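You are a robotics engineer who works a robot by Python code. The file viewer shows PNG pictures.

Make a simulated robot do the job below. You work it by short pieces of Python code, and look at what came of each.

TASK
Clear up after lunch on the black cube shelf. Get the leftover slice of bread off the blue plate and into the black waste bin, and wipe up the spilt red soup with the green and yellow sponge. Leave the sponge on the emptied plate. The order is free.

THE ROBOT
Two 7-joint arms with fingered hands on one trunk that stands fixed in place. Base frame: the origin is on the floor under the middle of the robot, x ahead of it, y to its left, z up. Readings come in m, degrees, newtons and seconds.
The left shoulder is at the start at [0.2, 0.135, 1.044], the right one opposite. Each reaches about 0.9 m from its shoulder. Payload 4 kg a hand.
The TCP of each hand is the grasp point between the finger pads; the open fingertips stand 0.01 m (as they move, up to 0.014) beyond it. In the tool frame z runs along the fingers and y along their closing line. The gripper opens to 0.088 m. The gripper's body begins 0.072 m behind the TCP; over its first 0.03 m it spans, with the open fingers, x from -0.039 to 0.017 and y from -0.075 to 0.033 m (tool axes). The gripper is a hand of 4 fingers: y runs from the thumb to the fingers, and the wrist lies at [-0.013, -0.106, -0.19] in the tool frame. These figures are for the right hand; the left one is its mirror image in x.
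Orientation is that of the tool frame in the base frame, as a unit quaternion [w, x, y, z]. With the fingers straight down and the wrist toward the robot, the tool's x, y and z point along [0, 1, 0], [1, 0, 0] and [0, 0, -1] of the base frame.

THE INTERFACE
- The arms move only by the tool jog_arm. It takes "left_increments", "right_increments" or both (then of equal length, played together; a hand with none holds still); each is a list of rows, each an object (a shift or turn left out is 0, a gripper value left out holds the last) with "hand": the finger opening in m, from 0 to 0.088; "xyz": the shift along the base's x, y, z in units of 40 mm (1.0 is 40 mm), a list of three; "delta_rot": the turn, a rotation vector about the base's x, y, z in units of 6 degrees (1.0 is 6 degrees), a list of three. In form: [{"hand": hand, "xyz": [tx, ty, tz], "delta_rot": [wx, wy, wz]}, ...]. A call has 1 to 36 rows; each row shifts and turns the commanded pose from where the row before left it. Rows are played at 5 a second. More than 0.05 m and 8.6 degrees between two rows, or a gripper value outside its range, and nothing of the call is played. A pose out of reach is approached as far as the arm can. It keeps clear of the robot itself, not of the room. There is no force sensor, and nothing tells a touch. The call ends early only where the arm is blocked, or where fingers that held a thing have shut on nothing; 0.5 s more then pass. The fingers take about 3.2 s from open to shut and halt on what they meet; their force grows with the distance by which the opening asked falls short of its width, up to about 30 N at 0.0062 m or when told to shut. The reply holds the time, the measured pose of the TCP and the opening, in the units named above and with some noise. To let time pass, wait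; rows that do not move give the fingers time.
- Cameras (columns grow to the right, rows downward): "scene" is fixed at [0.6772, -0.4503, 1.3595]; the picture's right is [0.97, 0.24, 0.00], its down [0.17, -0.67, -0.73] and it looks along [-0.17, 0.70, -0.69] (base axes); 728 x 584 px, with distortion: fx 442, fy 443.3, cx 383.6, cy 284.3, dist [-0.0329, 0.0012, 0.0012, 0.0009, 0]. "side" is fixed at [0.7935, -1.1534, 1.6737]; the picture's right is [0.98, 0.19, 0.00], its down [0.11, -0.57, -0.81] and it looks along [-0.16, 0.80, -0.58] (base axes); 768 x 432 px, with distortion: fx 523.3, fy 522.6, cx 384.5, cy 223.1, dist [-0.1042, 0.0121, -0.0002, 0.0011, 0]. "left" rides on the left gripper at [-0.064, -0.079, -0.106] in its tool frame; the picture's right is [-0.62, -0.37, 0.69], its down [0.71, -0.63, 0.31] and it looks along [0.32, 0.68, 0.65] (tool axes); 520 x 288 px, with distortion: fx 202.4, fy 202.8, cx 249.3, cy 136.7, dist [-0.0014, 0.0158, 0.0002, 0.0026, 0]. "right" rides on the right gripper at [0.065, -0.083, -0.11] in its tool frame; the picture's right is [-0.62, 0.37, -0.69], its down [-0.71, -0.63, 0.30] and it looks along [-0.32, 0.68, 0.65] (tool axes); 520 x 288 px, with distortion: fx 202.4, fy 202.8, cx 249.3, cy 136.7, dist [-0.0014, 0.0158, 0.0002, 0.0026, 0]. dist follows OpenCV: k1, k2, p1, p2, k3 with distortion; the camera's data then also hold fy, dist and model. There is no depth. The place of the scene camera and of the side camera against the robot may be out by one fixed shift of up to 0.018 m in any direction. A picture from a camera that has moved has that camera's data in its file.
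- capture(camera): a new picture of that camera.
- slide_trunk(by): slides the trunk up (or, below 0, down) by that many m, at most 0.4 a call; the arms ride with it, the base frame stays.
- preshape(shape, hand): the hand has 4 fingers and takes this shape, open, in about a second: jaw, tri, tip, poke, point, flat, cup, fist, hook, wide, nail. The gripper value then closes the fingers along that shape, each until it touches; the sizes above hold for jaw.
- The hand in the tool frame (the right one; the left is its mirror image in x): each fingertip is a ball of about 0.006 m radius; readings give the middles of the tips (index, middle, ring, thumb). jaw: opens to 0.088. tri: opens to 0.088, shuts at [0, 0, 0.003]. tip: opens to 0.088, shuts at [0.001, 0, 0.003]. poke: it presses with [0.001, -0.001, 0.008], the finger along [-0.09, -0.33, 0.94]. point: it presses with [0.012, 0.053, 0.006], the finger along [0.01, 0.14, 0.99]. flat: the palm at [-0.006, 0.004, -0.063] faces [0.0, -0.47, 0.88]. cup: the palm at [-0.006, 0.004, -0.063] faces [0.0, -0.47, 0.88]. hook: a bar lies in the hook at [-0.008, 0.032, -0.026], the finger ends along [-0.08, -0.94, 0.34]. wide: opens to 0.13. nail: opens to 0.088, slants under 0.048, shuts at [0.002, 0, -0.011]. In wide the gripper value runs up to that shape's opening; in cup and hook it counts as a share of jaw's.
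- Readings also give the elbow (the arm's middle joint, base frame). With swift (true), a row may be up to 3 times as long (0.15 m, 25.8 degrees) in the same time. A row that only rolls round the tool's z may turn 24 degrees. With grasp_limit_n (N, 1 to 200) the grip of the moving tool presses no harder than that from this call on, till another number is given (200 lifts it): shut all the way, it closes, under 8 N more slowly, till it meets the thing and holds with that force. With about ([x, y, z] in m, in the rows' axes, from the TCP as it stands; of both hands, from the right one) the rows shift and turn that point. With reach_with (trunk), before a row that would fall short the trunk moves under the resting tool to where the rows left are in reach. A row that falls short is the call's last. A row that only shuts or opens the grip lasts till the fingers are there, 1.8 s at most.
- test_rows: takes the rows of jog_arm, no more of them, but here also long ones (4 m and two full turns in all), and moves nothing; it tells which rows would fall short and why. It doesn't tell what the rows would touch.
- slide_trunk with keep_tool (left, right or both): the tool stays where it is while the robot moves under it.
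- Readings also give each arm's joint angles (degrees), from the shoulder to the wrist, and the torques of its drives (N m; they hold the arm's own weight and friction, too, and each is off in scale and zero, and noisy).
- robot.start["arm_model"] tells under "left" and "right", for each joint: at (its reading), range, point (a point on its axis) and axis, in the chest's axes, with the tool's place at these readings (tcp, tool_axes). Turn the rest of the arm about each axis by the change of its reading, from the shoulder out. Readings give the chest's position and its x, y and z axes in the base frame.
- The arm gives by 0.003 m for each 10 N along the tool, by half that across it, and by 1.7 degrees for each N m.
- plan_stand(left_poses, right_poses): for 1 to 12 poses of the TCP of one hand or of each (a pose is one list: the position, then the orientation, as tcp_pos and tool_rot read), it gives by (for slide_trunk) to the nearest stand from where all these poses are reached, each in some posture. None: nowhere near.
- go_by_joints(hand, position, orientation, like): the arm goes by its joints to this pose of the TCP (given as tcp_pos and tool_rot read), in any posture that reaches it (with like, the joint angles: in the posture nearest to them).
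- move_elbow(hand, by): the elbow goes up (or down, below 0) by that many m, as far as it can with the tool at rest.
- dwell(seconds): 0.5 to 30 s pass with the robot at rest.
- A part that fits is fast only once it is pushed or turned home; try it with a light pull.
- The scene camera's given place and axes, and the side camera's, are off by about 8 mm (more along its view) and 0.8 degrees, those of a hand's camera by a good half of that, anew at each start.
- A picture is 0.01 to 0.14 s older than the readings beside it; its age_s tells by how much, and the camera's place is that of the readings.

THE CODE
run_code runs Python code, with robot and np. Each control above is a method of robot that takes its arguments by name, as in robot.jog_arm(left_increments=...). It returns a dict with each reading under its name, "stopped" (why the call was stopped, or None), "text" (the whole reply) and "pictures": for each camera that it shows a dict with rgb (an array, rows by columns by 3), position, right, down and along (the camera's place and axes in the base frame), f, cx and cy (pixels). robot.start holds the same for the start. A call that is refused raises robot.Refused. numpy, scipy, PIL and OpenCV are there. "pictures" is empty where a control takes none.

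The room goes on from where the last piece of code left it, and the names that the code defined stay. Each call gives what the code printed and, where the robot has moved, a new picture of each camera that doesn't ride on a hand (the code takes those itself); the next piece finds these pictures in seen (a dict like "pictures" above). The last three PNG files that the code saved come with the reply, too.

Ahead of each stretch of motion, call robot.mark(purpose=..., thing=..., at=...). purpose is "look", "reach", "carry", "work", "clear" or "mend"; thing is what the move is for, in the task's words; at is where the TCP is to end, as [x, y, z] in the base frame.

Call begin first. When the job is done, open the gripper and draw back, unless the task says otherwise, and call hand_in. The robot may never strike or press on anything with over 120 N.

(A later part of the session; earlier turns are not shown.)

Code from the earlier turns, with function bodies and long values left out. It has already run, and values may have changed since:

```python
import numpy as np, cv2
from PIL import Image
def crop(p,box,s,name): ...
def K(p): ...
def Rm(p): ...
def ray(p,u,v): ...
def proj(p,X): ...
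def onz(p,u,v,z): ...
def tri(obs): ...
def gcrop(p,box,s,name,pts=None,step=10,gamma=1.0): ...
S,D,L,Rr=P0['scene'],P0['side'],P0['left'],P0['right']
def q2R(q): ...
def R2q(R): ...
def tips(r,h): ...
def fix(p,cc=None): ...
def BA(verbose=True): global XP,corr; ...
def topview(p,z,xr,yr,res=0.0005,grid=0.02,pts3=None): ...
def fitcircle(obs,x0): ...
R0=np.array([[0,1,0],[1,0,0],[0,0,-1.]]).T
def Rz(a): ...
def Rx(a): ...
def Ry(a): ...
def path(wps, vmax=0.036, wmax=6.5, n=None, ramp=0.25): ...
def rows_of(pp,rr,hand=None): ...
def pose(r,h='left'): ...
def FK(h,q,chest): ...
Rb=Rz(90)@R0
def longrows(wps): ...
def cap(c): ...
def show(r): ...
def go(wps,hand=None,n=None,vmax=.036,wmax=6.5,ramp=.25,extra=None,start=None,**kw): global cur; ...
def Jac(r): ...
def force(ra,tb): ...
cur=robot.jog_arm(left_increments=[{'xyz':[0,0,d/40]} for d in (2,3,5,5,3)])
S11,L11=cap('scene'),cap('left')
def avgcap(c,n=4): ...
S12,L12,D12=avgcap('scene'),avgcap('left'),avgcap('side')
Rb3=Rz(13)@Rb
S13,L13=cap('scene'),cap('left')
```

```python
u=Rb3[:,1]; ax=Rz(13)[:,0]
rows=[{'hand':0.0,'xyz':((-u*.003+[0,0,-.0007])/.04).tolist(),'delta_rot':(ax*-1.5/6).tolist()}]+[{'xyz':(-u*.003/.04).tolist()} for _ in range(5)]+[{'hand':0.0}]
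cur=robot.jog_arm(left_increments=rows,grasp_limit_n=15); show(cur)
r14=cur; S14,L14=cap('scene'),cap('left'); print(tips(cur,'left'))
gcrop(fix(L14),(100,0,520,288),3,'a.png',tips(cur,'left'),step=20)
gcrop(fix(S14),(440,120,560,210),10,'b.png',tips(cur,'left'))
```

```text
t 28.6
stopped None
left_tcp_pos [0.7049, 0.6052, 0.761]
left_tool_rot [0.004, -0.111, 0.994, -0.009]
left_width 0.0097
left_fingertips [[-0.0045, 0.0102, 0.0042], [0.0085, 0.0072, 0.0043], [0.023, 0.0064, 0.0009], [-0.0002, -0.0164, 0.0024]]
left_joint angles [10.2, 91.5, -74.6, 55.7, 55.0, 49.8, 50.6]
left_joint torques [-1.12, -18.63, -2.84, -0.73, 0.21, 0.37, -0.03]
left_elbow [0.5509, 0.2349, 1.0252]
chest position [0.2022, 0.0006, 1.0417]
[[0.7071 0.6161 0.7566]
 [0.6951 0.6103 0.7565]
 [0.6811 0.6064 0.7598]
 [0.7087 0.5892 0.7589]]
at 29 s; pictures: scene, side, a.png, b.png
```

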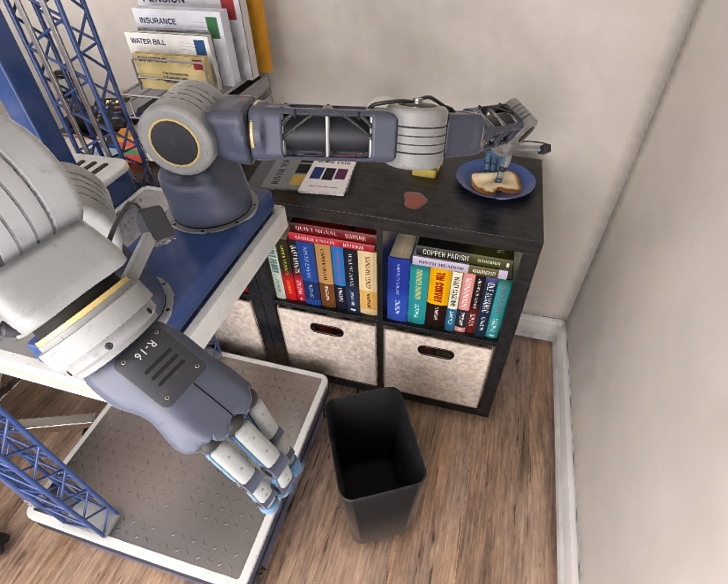

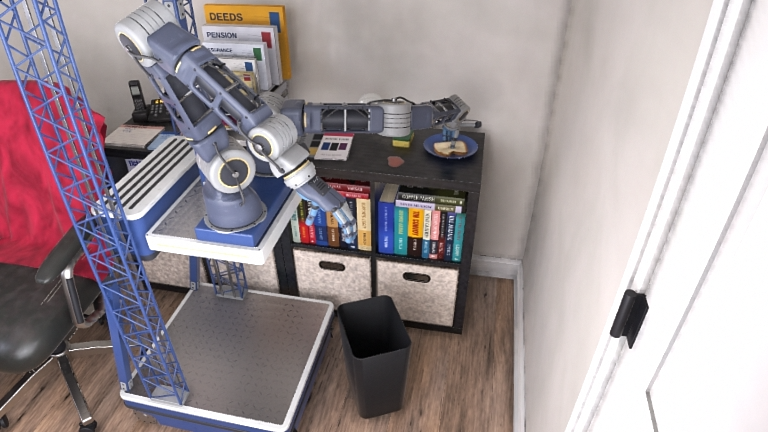

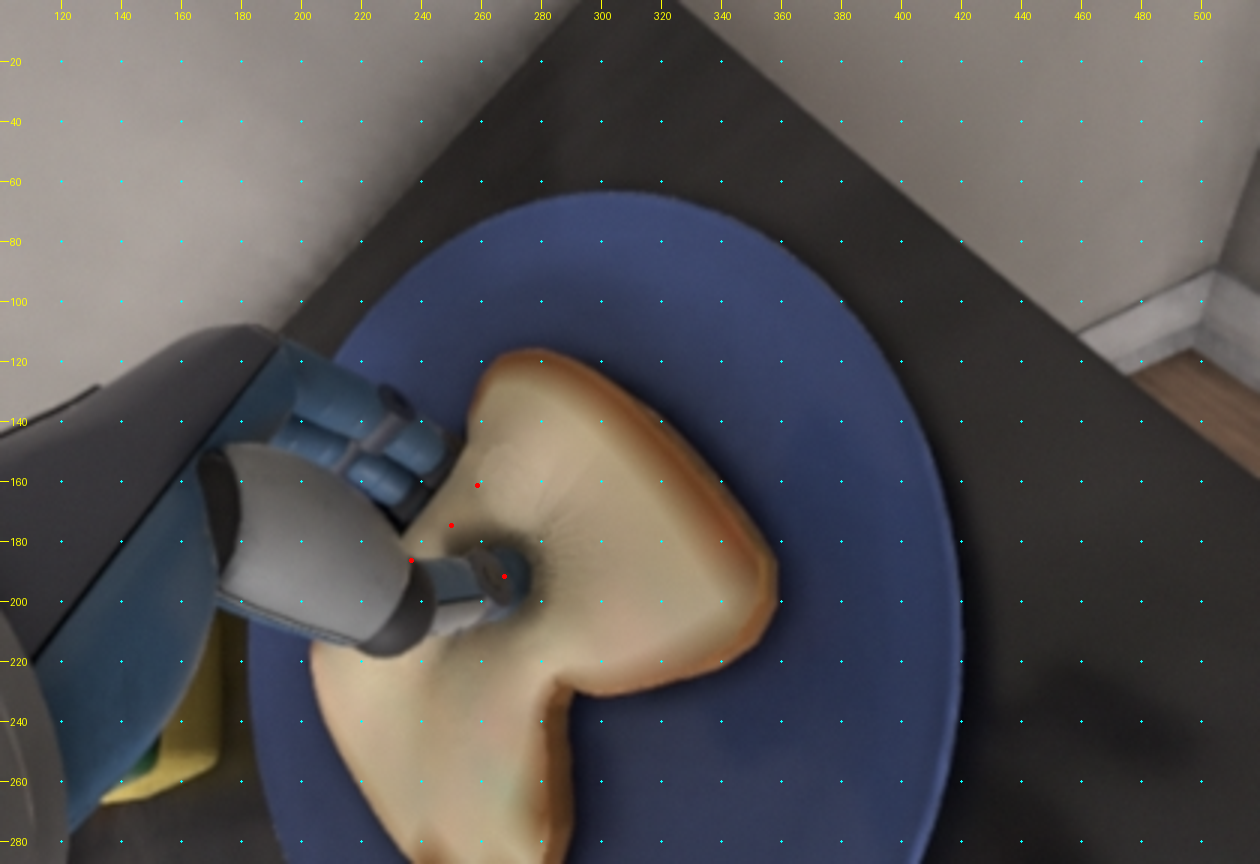

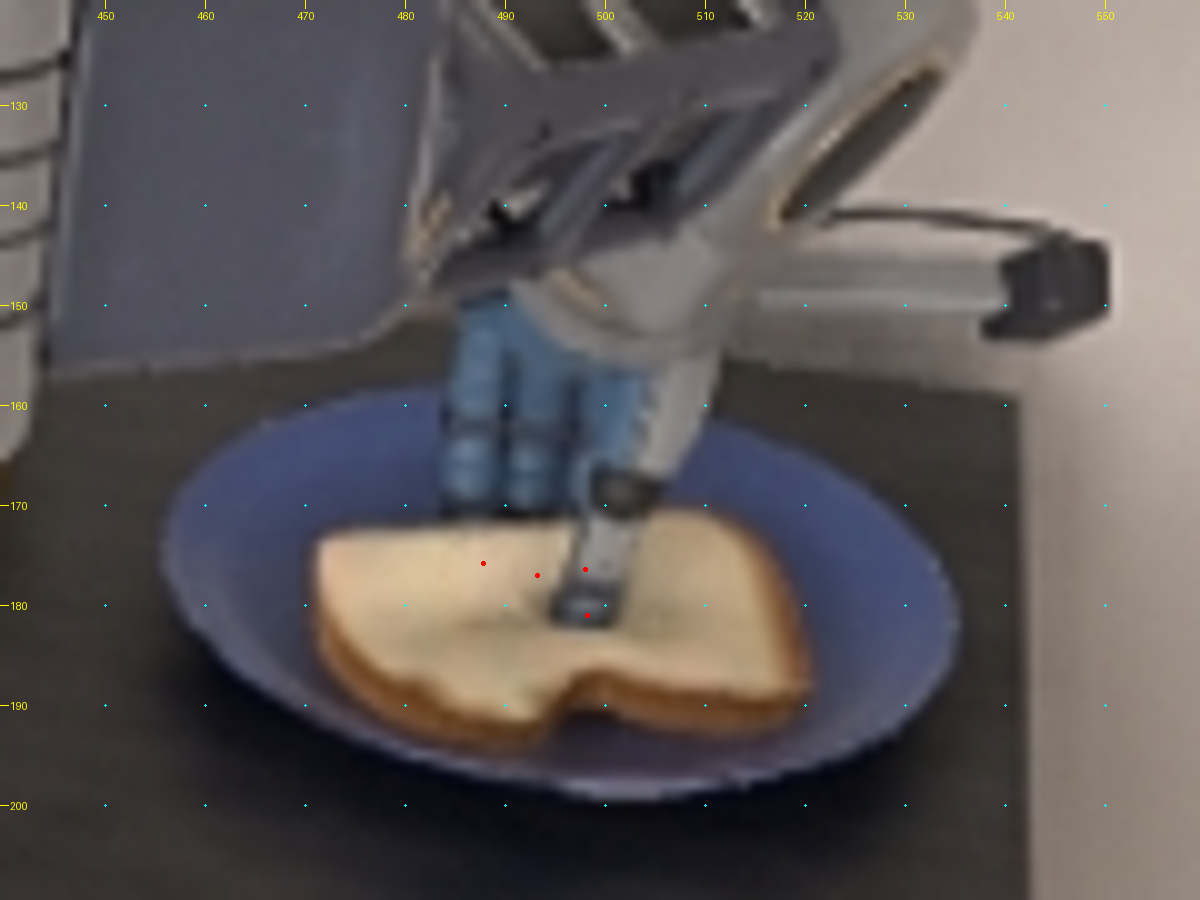

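```python
robot.mark(purpose='carry',thing='slice of bread',at=[.523,.041,.40])
cur=robot.jog_arm(left_increments=[{'xyz':[0,0,d/40]} for d in (3,5,8,11,13,13,11,6)]); show(cur)
r15=cur; S15,L15=cap('scene'),cap('left'); print(tips(cur,'left'))
gcrop(fix(L15),(100,0,520,288),3,'a.png',tips(cur,'left'),step=20)
gcrop(fix(S15),(440,120,560,210),10,'b.png',tips(cur,'left'))
```

```text
t 30.7
stopped None
left_tcp_pos [0.702, 0.6035, 0.8267]
left_tool_rot [0.003, -0.111, 0.994, -0.01]
left_width 0.0001
left_fingertips [[-0.007, 0.0006, 0.0029], [0.011, -0.0017, 0.0038], [0.0225, -0.0024, -0.0004], [0.0008, -0.0097, 0.0016]]
left_joint angles [8.6, 85.5, -76.8, 59.1, 53.9, 53.5, 46.8]
left_joint torques [-0.94, -23.55, -5.7, -1.1, -0.27, -0.39, 0.01]
left_elbow [0.5508, 0.2238, 1.061]
chest position [0.2024, 0.0008, 1.0417]
[[0.7087 0.6056 0.8238]
 [0.6917 0.5993 0.8229]
 [0.6806 0.5962 0.8271]
 [0.7034 0.5938 0.8253]]
at 31 s; pictures: scene, side, a.png, b.png
```

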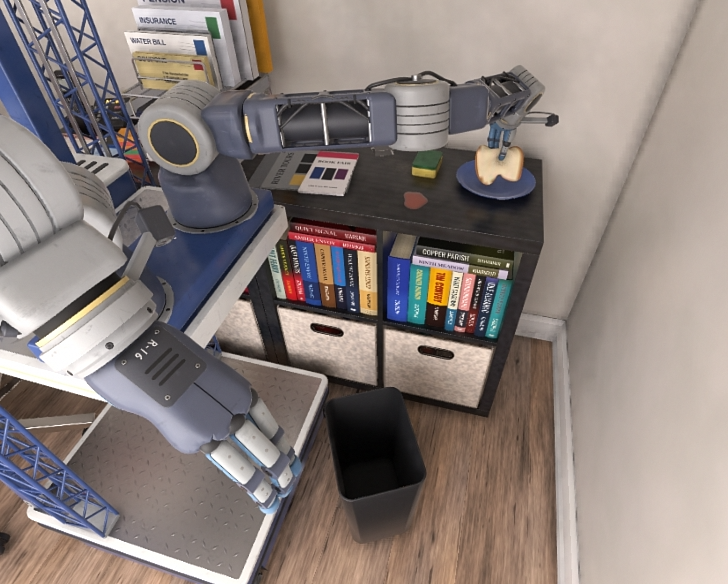

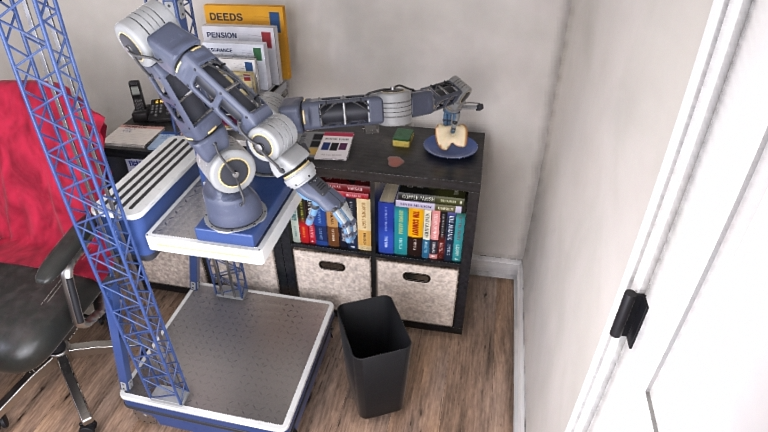

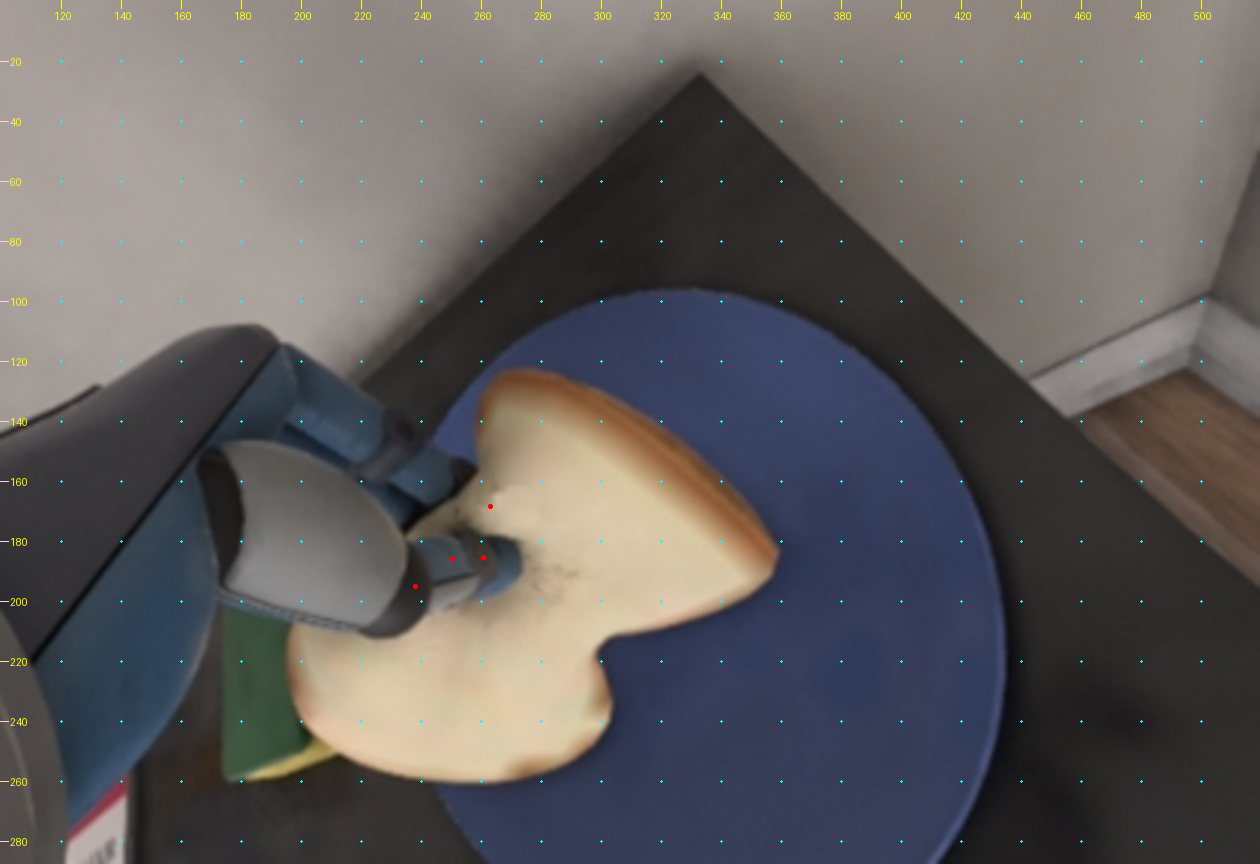

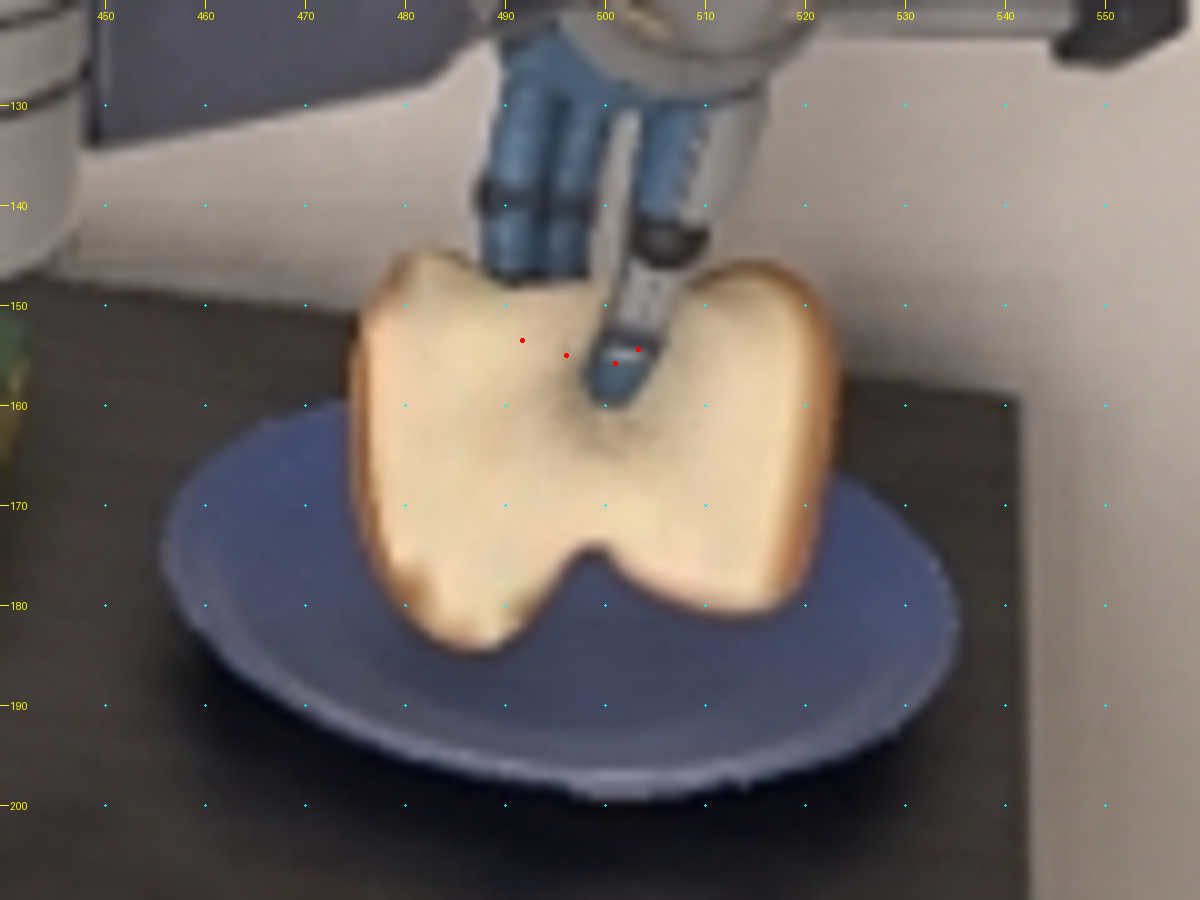

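```python
go([([.697,.575,.858],Rz(99)@R0),([.675,.46,.865],Rz(90)@R0)],n=8)
r16=cur; S16,L16=cap('scene'),cap('left')
Image.fromarray(np.hstack([cv2.resize(p['rgb'][100:288,180:400],None,fx=4,fy=4,interpolation=cv2.INTER_CUBIC) for p in (L15,L16)])).save('a.png')
gcrop(fix(S16),(440,120,560,230),9,'b.png',tips(cur,'left'))
```

```text
t 32.8
stopped None
left_tcp_pos [0.6769, 0.4585, 0.8667]
left_tool_rot [0.002, 0.0, 1.0, -0.001]
left_width 0.0001
left_fingertips [[-0.007, 0.0006, 0.0029], [0.0102, -0.0011, 0.0029], [0.0225, -0.0024, -0.0004], [0.0008, -0.0097, 0.0016]]
left_joint angles [-17.1, 72.8, -74.0, 96.0, 58.7, 38.2, 25.1]
left_joint torques [0.03, -18.22, -6.52, -2.13, 0.02, -0.41, 0.0]
left_elbow [0.5416, 0.0671, 1.1375]
chest position [0.2011, -0.0001, 1.0439]
at 33 s; pictures: scene, side, a.png, b.png
```

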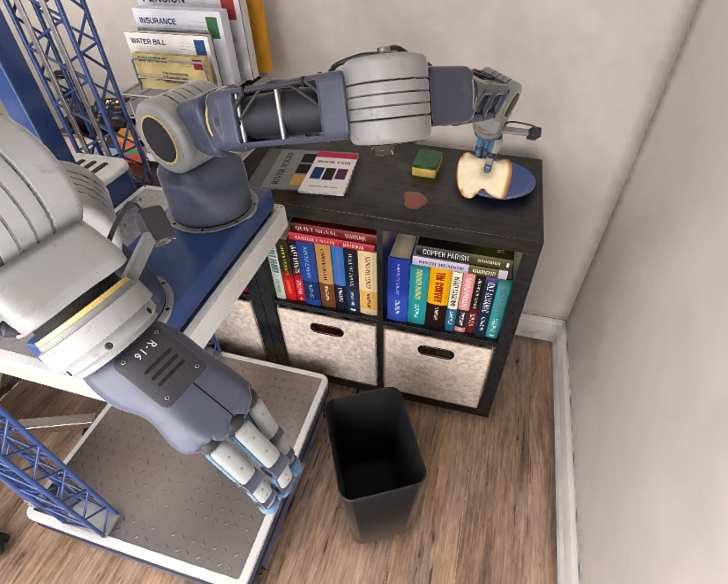

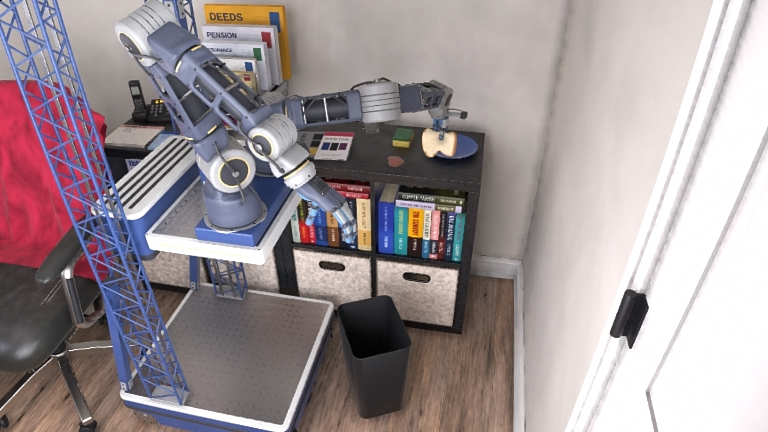

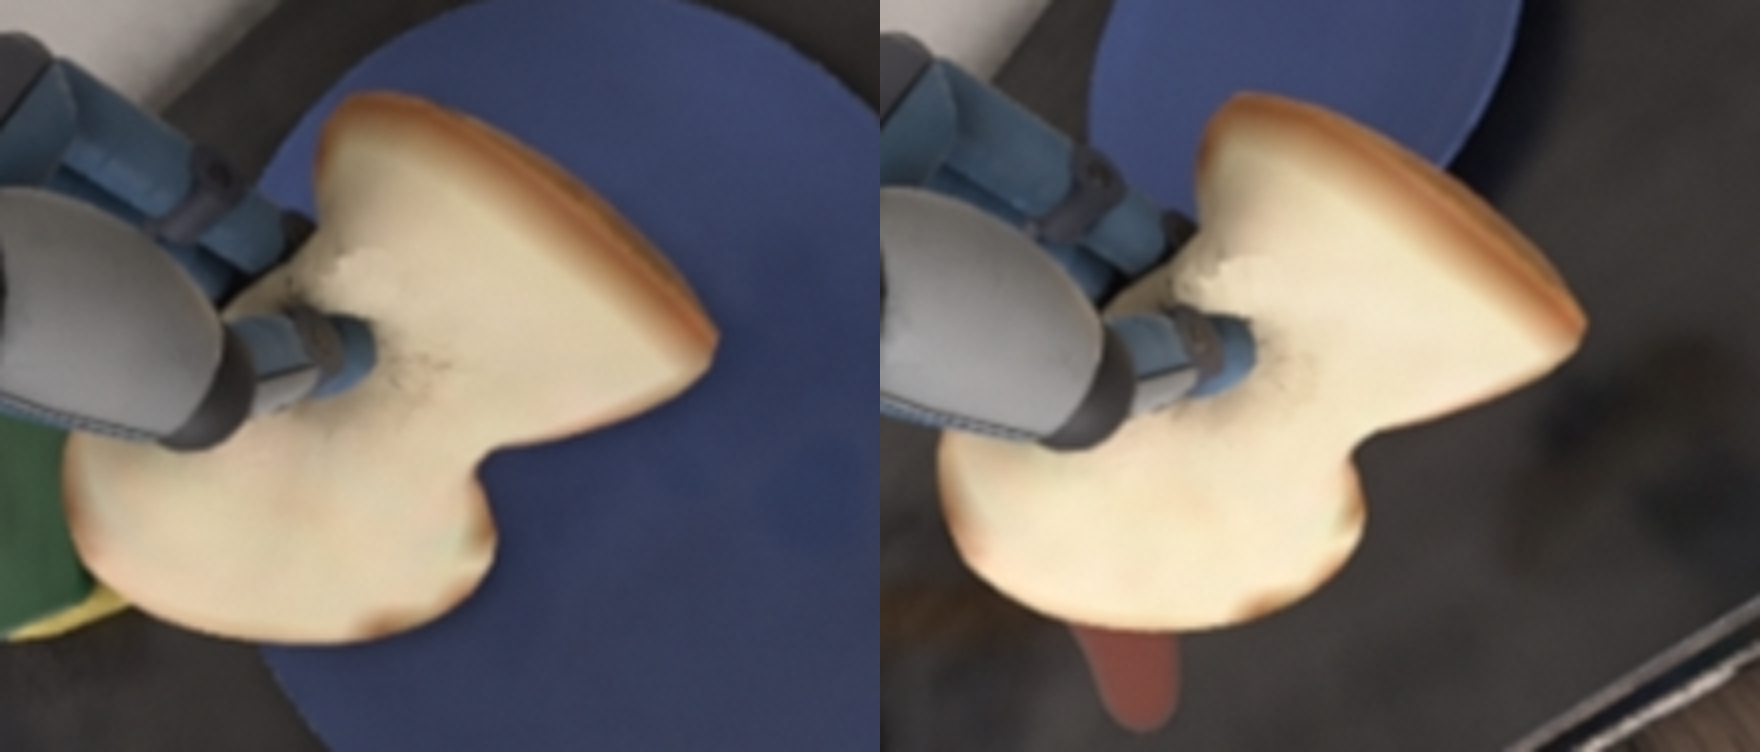

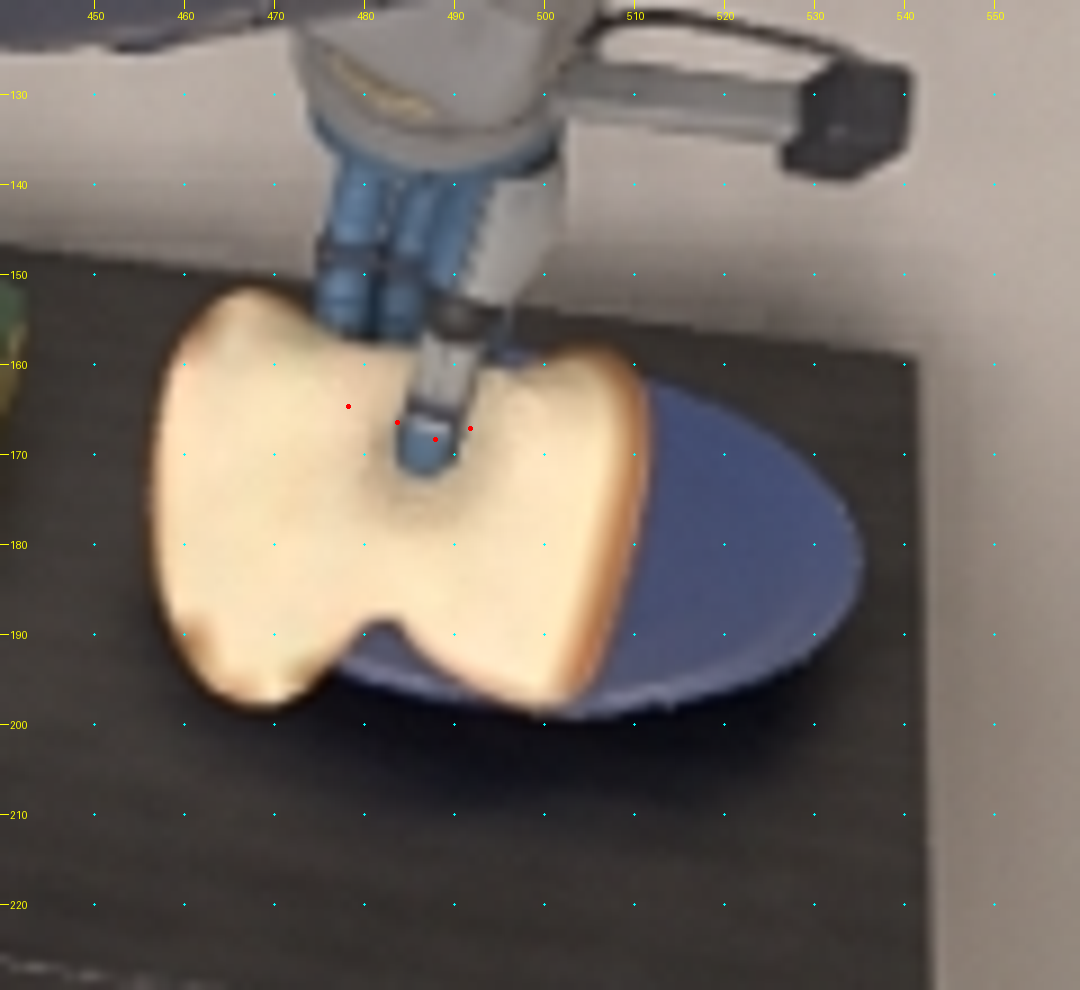

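```python
res=go([([.648,.30,.85],Rz(68)@R0),([.595,.13,.75],Rz(42)@R0),([.548,.058,.58],Rz(30)@R0),([.531,.045,.41],Rz(28)@R0)],vmax=.04,ramp=.18)
r17=cur; S17,L17,D17=cap('scene'),cap('left'),cap('side')
gcrop(fix(L17),(0,0,520,288),3,'a.png',[XP[k] for k in XP if k.startswith('bin')],step=20,gamma=.7)
```

```text
t 37.6
stopped None
left_tcp_pos [0.5306, 0.0474, 0.4102]
left_tool_rot [-0.002, 0.514, 0.858, 0.002]
left_width 0.0001
left_fingertips [[-0.007, 0.0006, 0.0029], [0.0102, -0.0004, 0.0034], [0.0225, -0.0024, -0.0004], [0.0011, -0.0087, 0.0025]]
left_joint angles [-29.6, 105.1, -0.6, 95.0, 41.1, -49.9, 22.6]
left_joint torques [-0.88, -16.03, -0.36, 0.53, 0.17, -0.52, 0.02]
left_elbow [0.4919, -0.0314, 0.9145]
chest position [0.201, -0.0018, 1.0422]
at 38 s; pictures: scene, side, a.png
```

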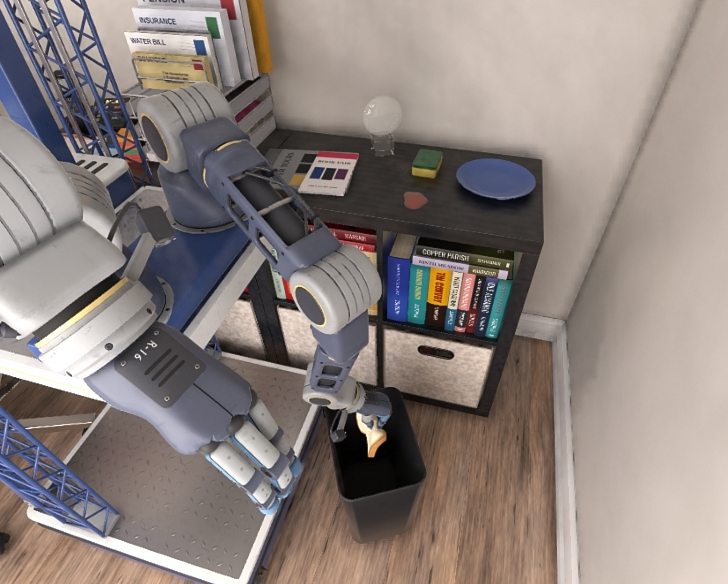

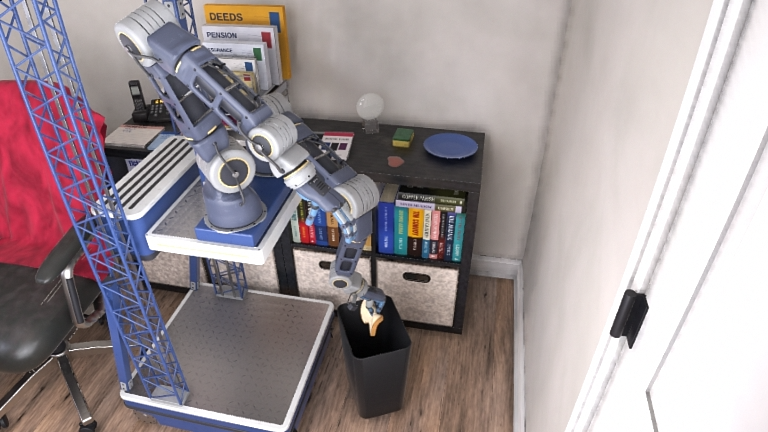

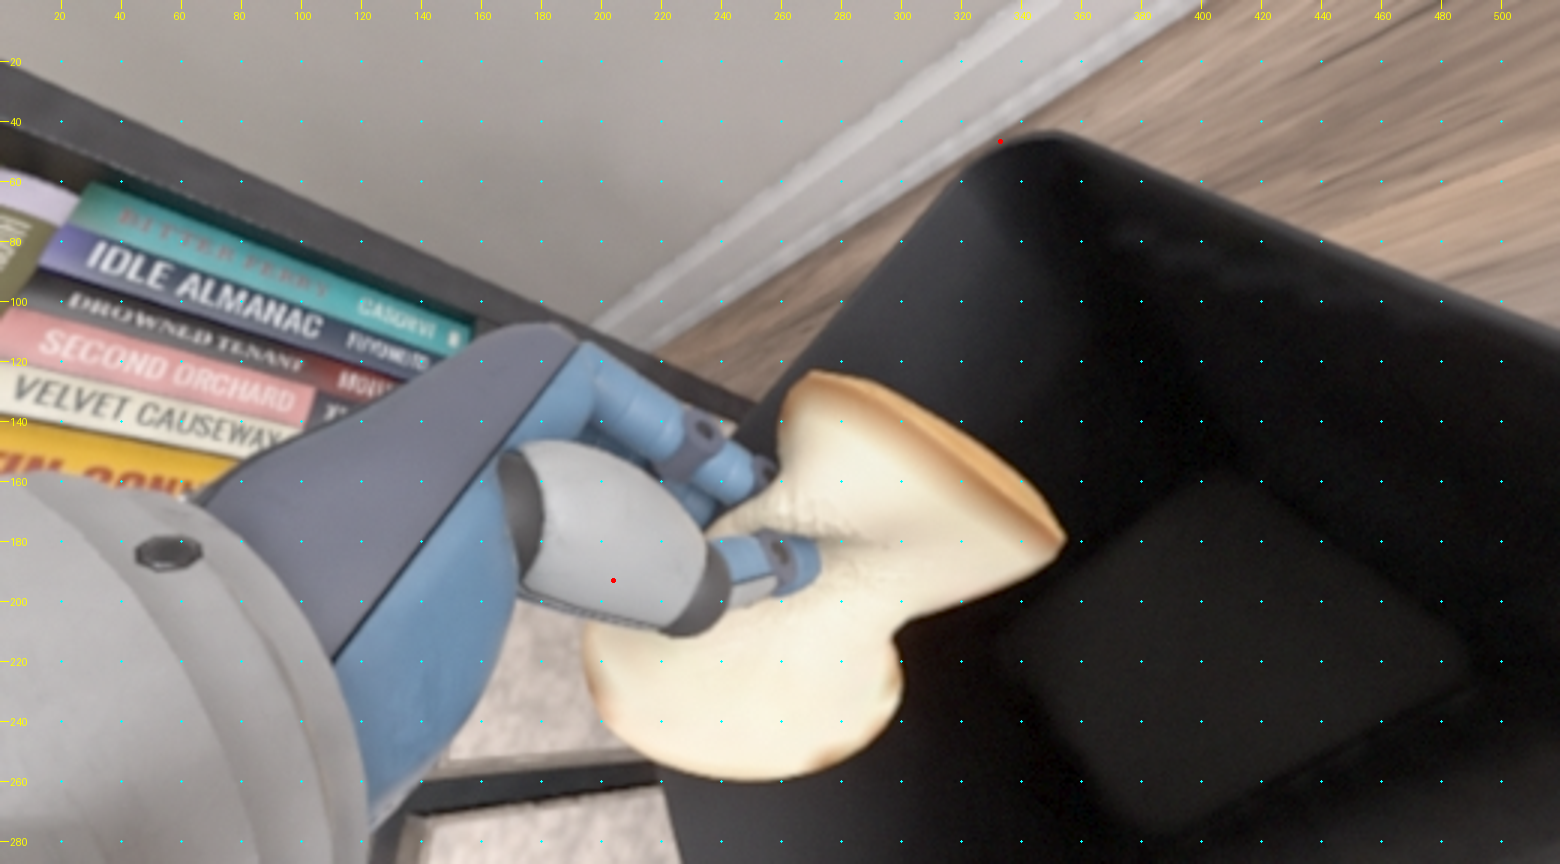

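```python
robot.mark(purpose='clear',thing='slice of bread',at=[.531,.047,.41])
cur=robot.jog_arm(left_increments=[{'hand':0.06}]); show(cur)
r18=cur; S18,L18,D18=avgcap('scene'),cap('left'),avgcap('side')
gcrop(fix(L18),(0,0,520,288),3,'a.png',step=20,gamma=.7)
gcrop(fix(S18),(345,85,545,225),7,'b.png')
gcrop(fix(D18),(345,85,490,180),9,'c.png')
```

```text
t 39.0
stopped None
left_tcp_pos [0.5303, 0.0477, 0.4099]
left_tool_rot [-0.002, 0.514, 0.858, 0.002]
left_width 0.0601
left_fingertips [[-0.0054, 0.0369, 0.003], [0.009, 0.0356, 0.0044], [0.0228, 0.0371, -0.0002], [0.0002, -0.0363, 0.0027]]
left_joint angles [-29.5, 105.2, -0.6, 95.0, 41.0, -49.9, 22.7]
left_joint torques [-0.91, -16.92, -0.39, 0.59, 0.14, -0.42, 0.04]
left_elbow [0.4917, -0.0335, 0.91]
chest position [0.201, -0.0018, 1.0422]
at 39 s; pictures: scene, side, a.png, b.png, c.png
```

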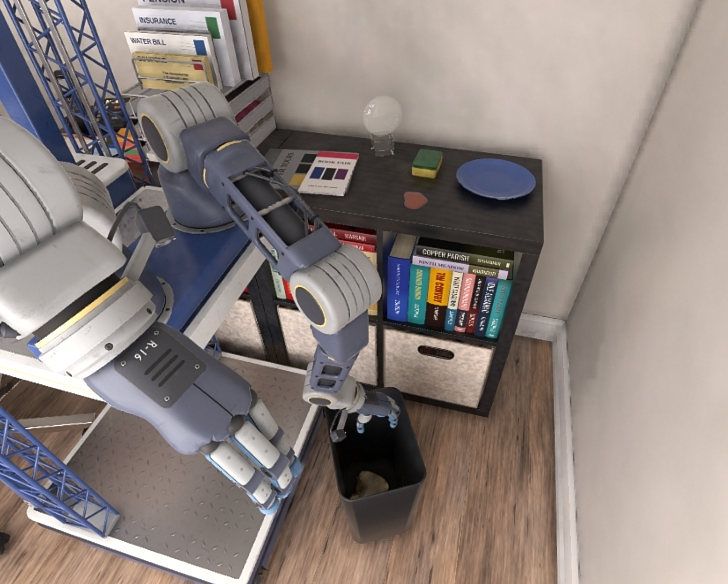

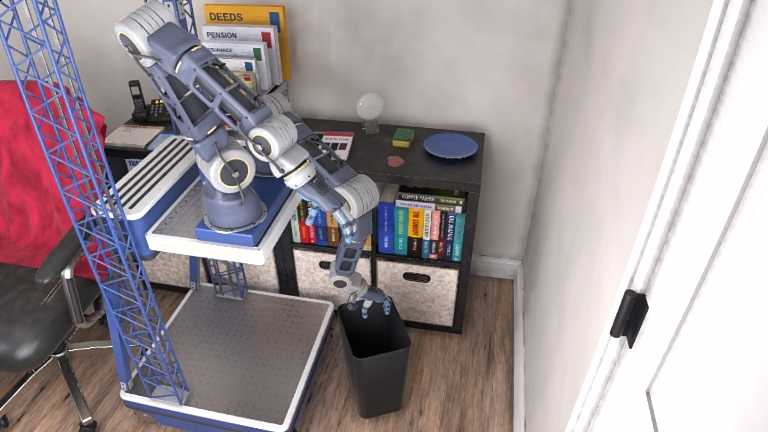

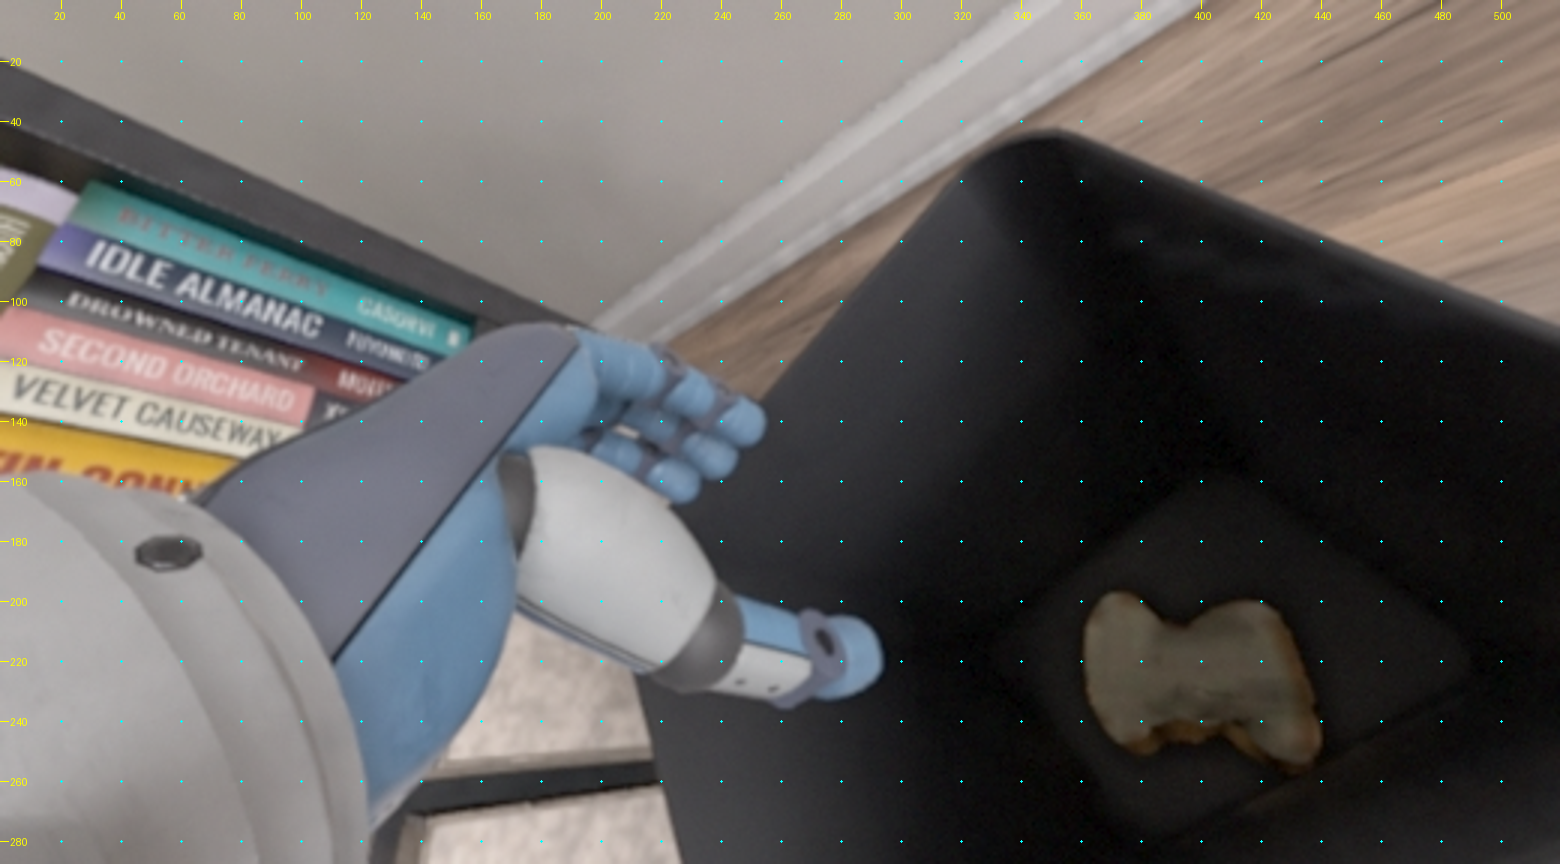

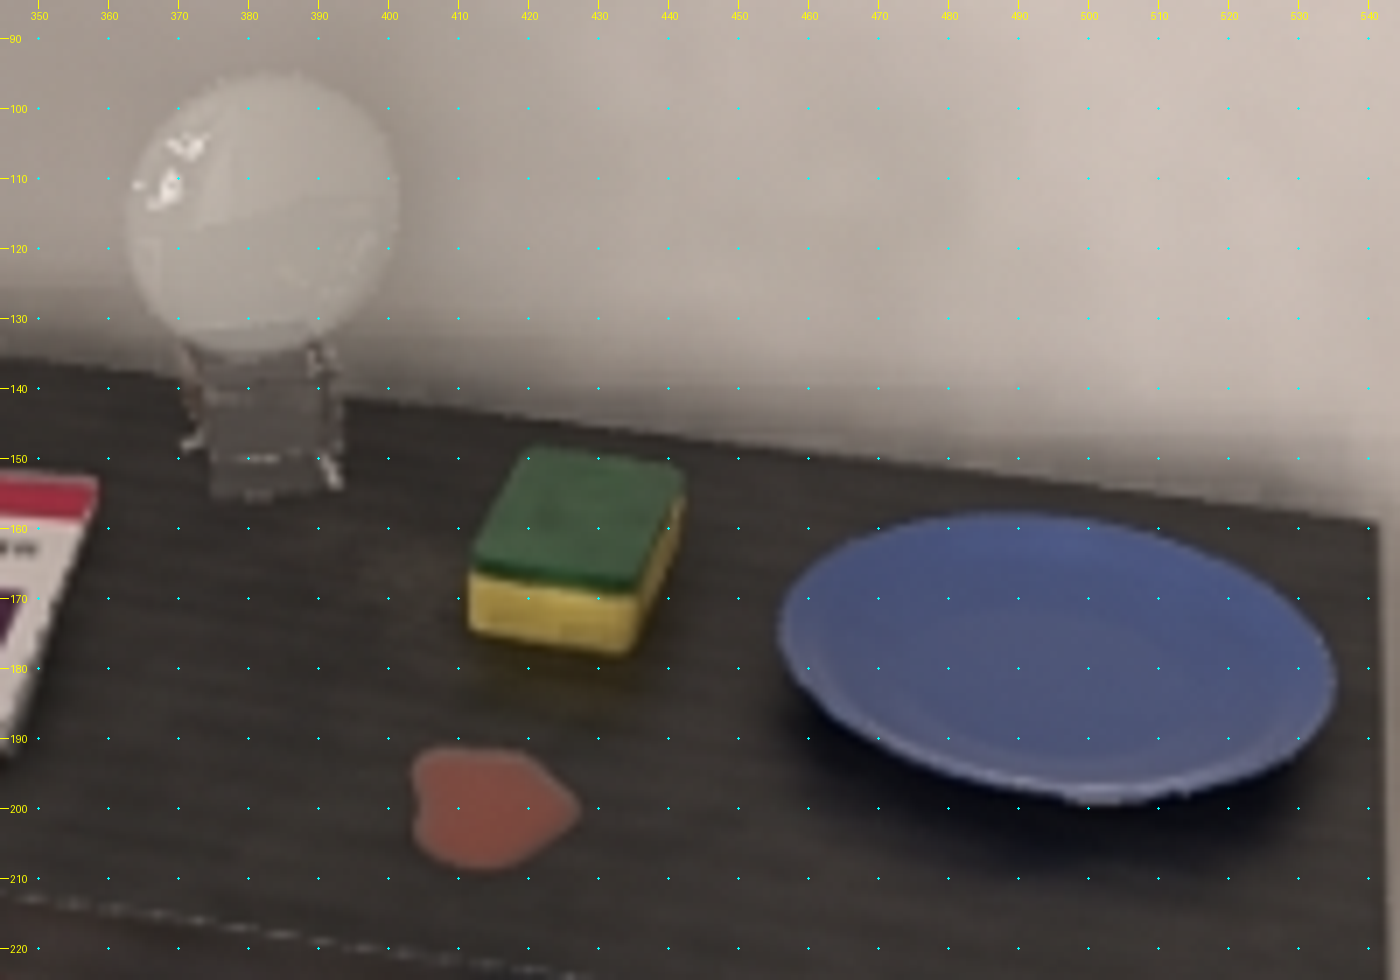

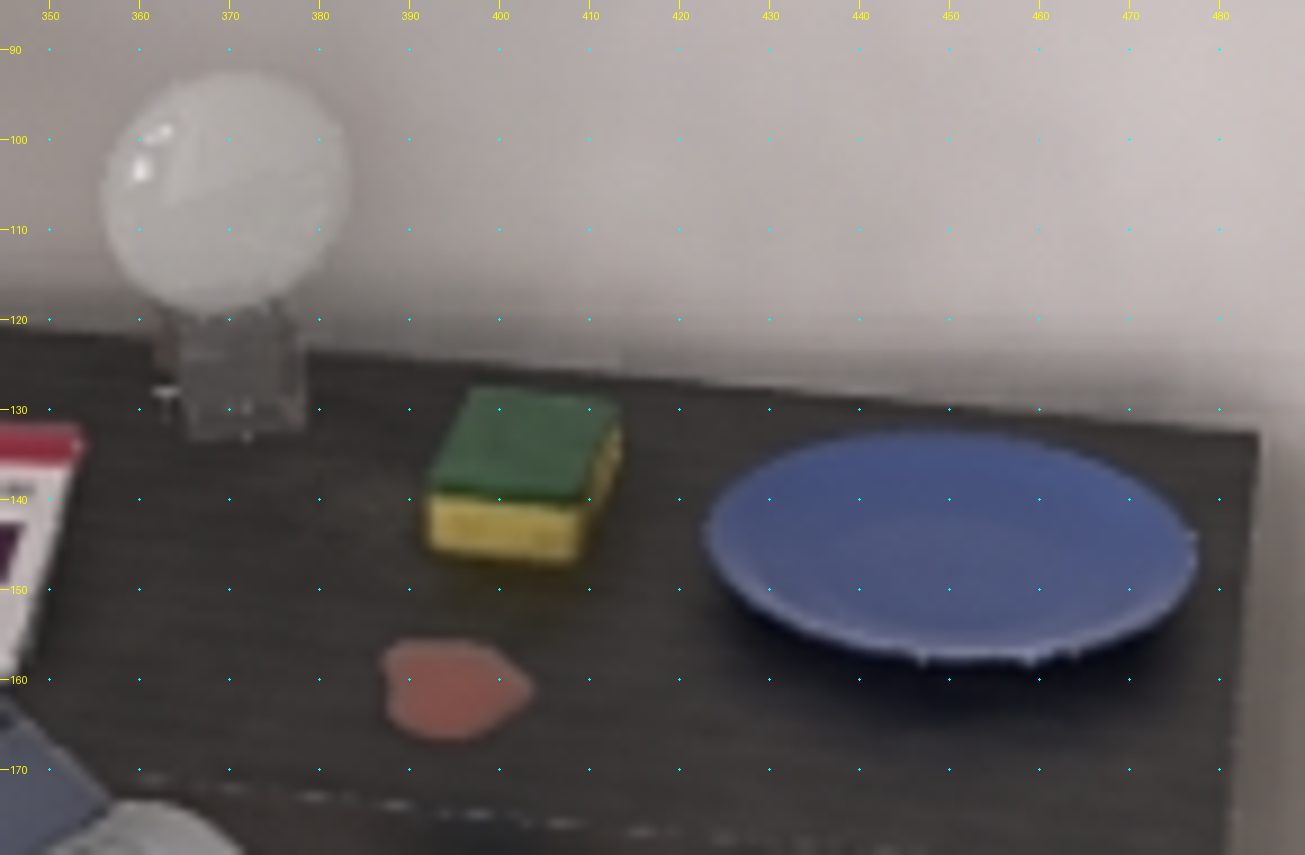

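```python
Rs=Rz(-2.5)@Rx(15)@R0
robot.mark(purpose='reach',thing='green and yellow sponge',at=[.5173,.634,.7605])
w=[([.55,.12,.66],Rz(22)@Rx(3)@R0),([.545,.31,.84],Rz(11)@Rx(9)@R0),([.524,.52,.85],Rz(0)@Rx(14)@R0),([.517,.617,.812],Rs)]
print(robot.test_rows(left_increments=longrows([pose(cur)]+w+[([.5173,.634,.7605],Rs),([.517,.44,.757],Rs),([.70,.60,.77],Rs)]))['text'])
res=go(w,hand={2:0.088},vmax=.043,ramp=.16)
r19=cur; S19,L19,D19=cap('scene'),avgcap('left'),cap('side')
gcrop(fix(L19),(0,0,520,288),3,'a.png',[XP[k] for k in XP if k.startswith('sp')],step=20,gamma=.8)
Image.fromarray(np.hstack([topview(p,0.7745,(.44,.6),(.55,.72),.0003) for p in (L,L19)])).save('c.png')
```

```text
every row is in reach
left fingertips at the last pose, as now bent (base frame): [[0.736, 0.593, 0.765], [0.737, 0.607, 0.768], [0.738, 0.62, 0.775], [0.664, 0.601, 0.766]]
NOT MOVED left hand would fall short: row 12, 13 (row 12: joint 4 at its end (1 is at the shoulder); short by 0.046 m and 2.0 degrees; another posture of the arm reaches the last pose; with reach_with the robot looks for a place from which the rows are in reach)
left fingertips at the last pose, as now bent (base frame): [[0.553, 0.61, 0.807], [0.554, 0.624, 0.81], [0.555, 0.636, 0.817], [0.481, 0.618, 0.808]]
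at 39 s; pictures: scene, side, a.png, c.png
```

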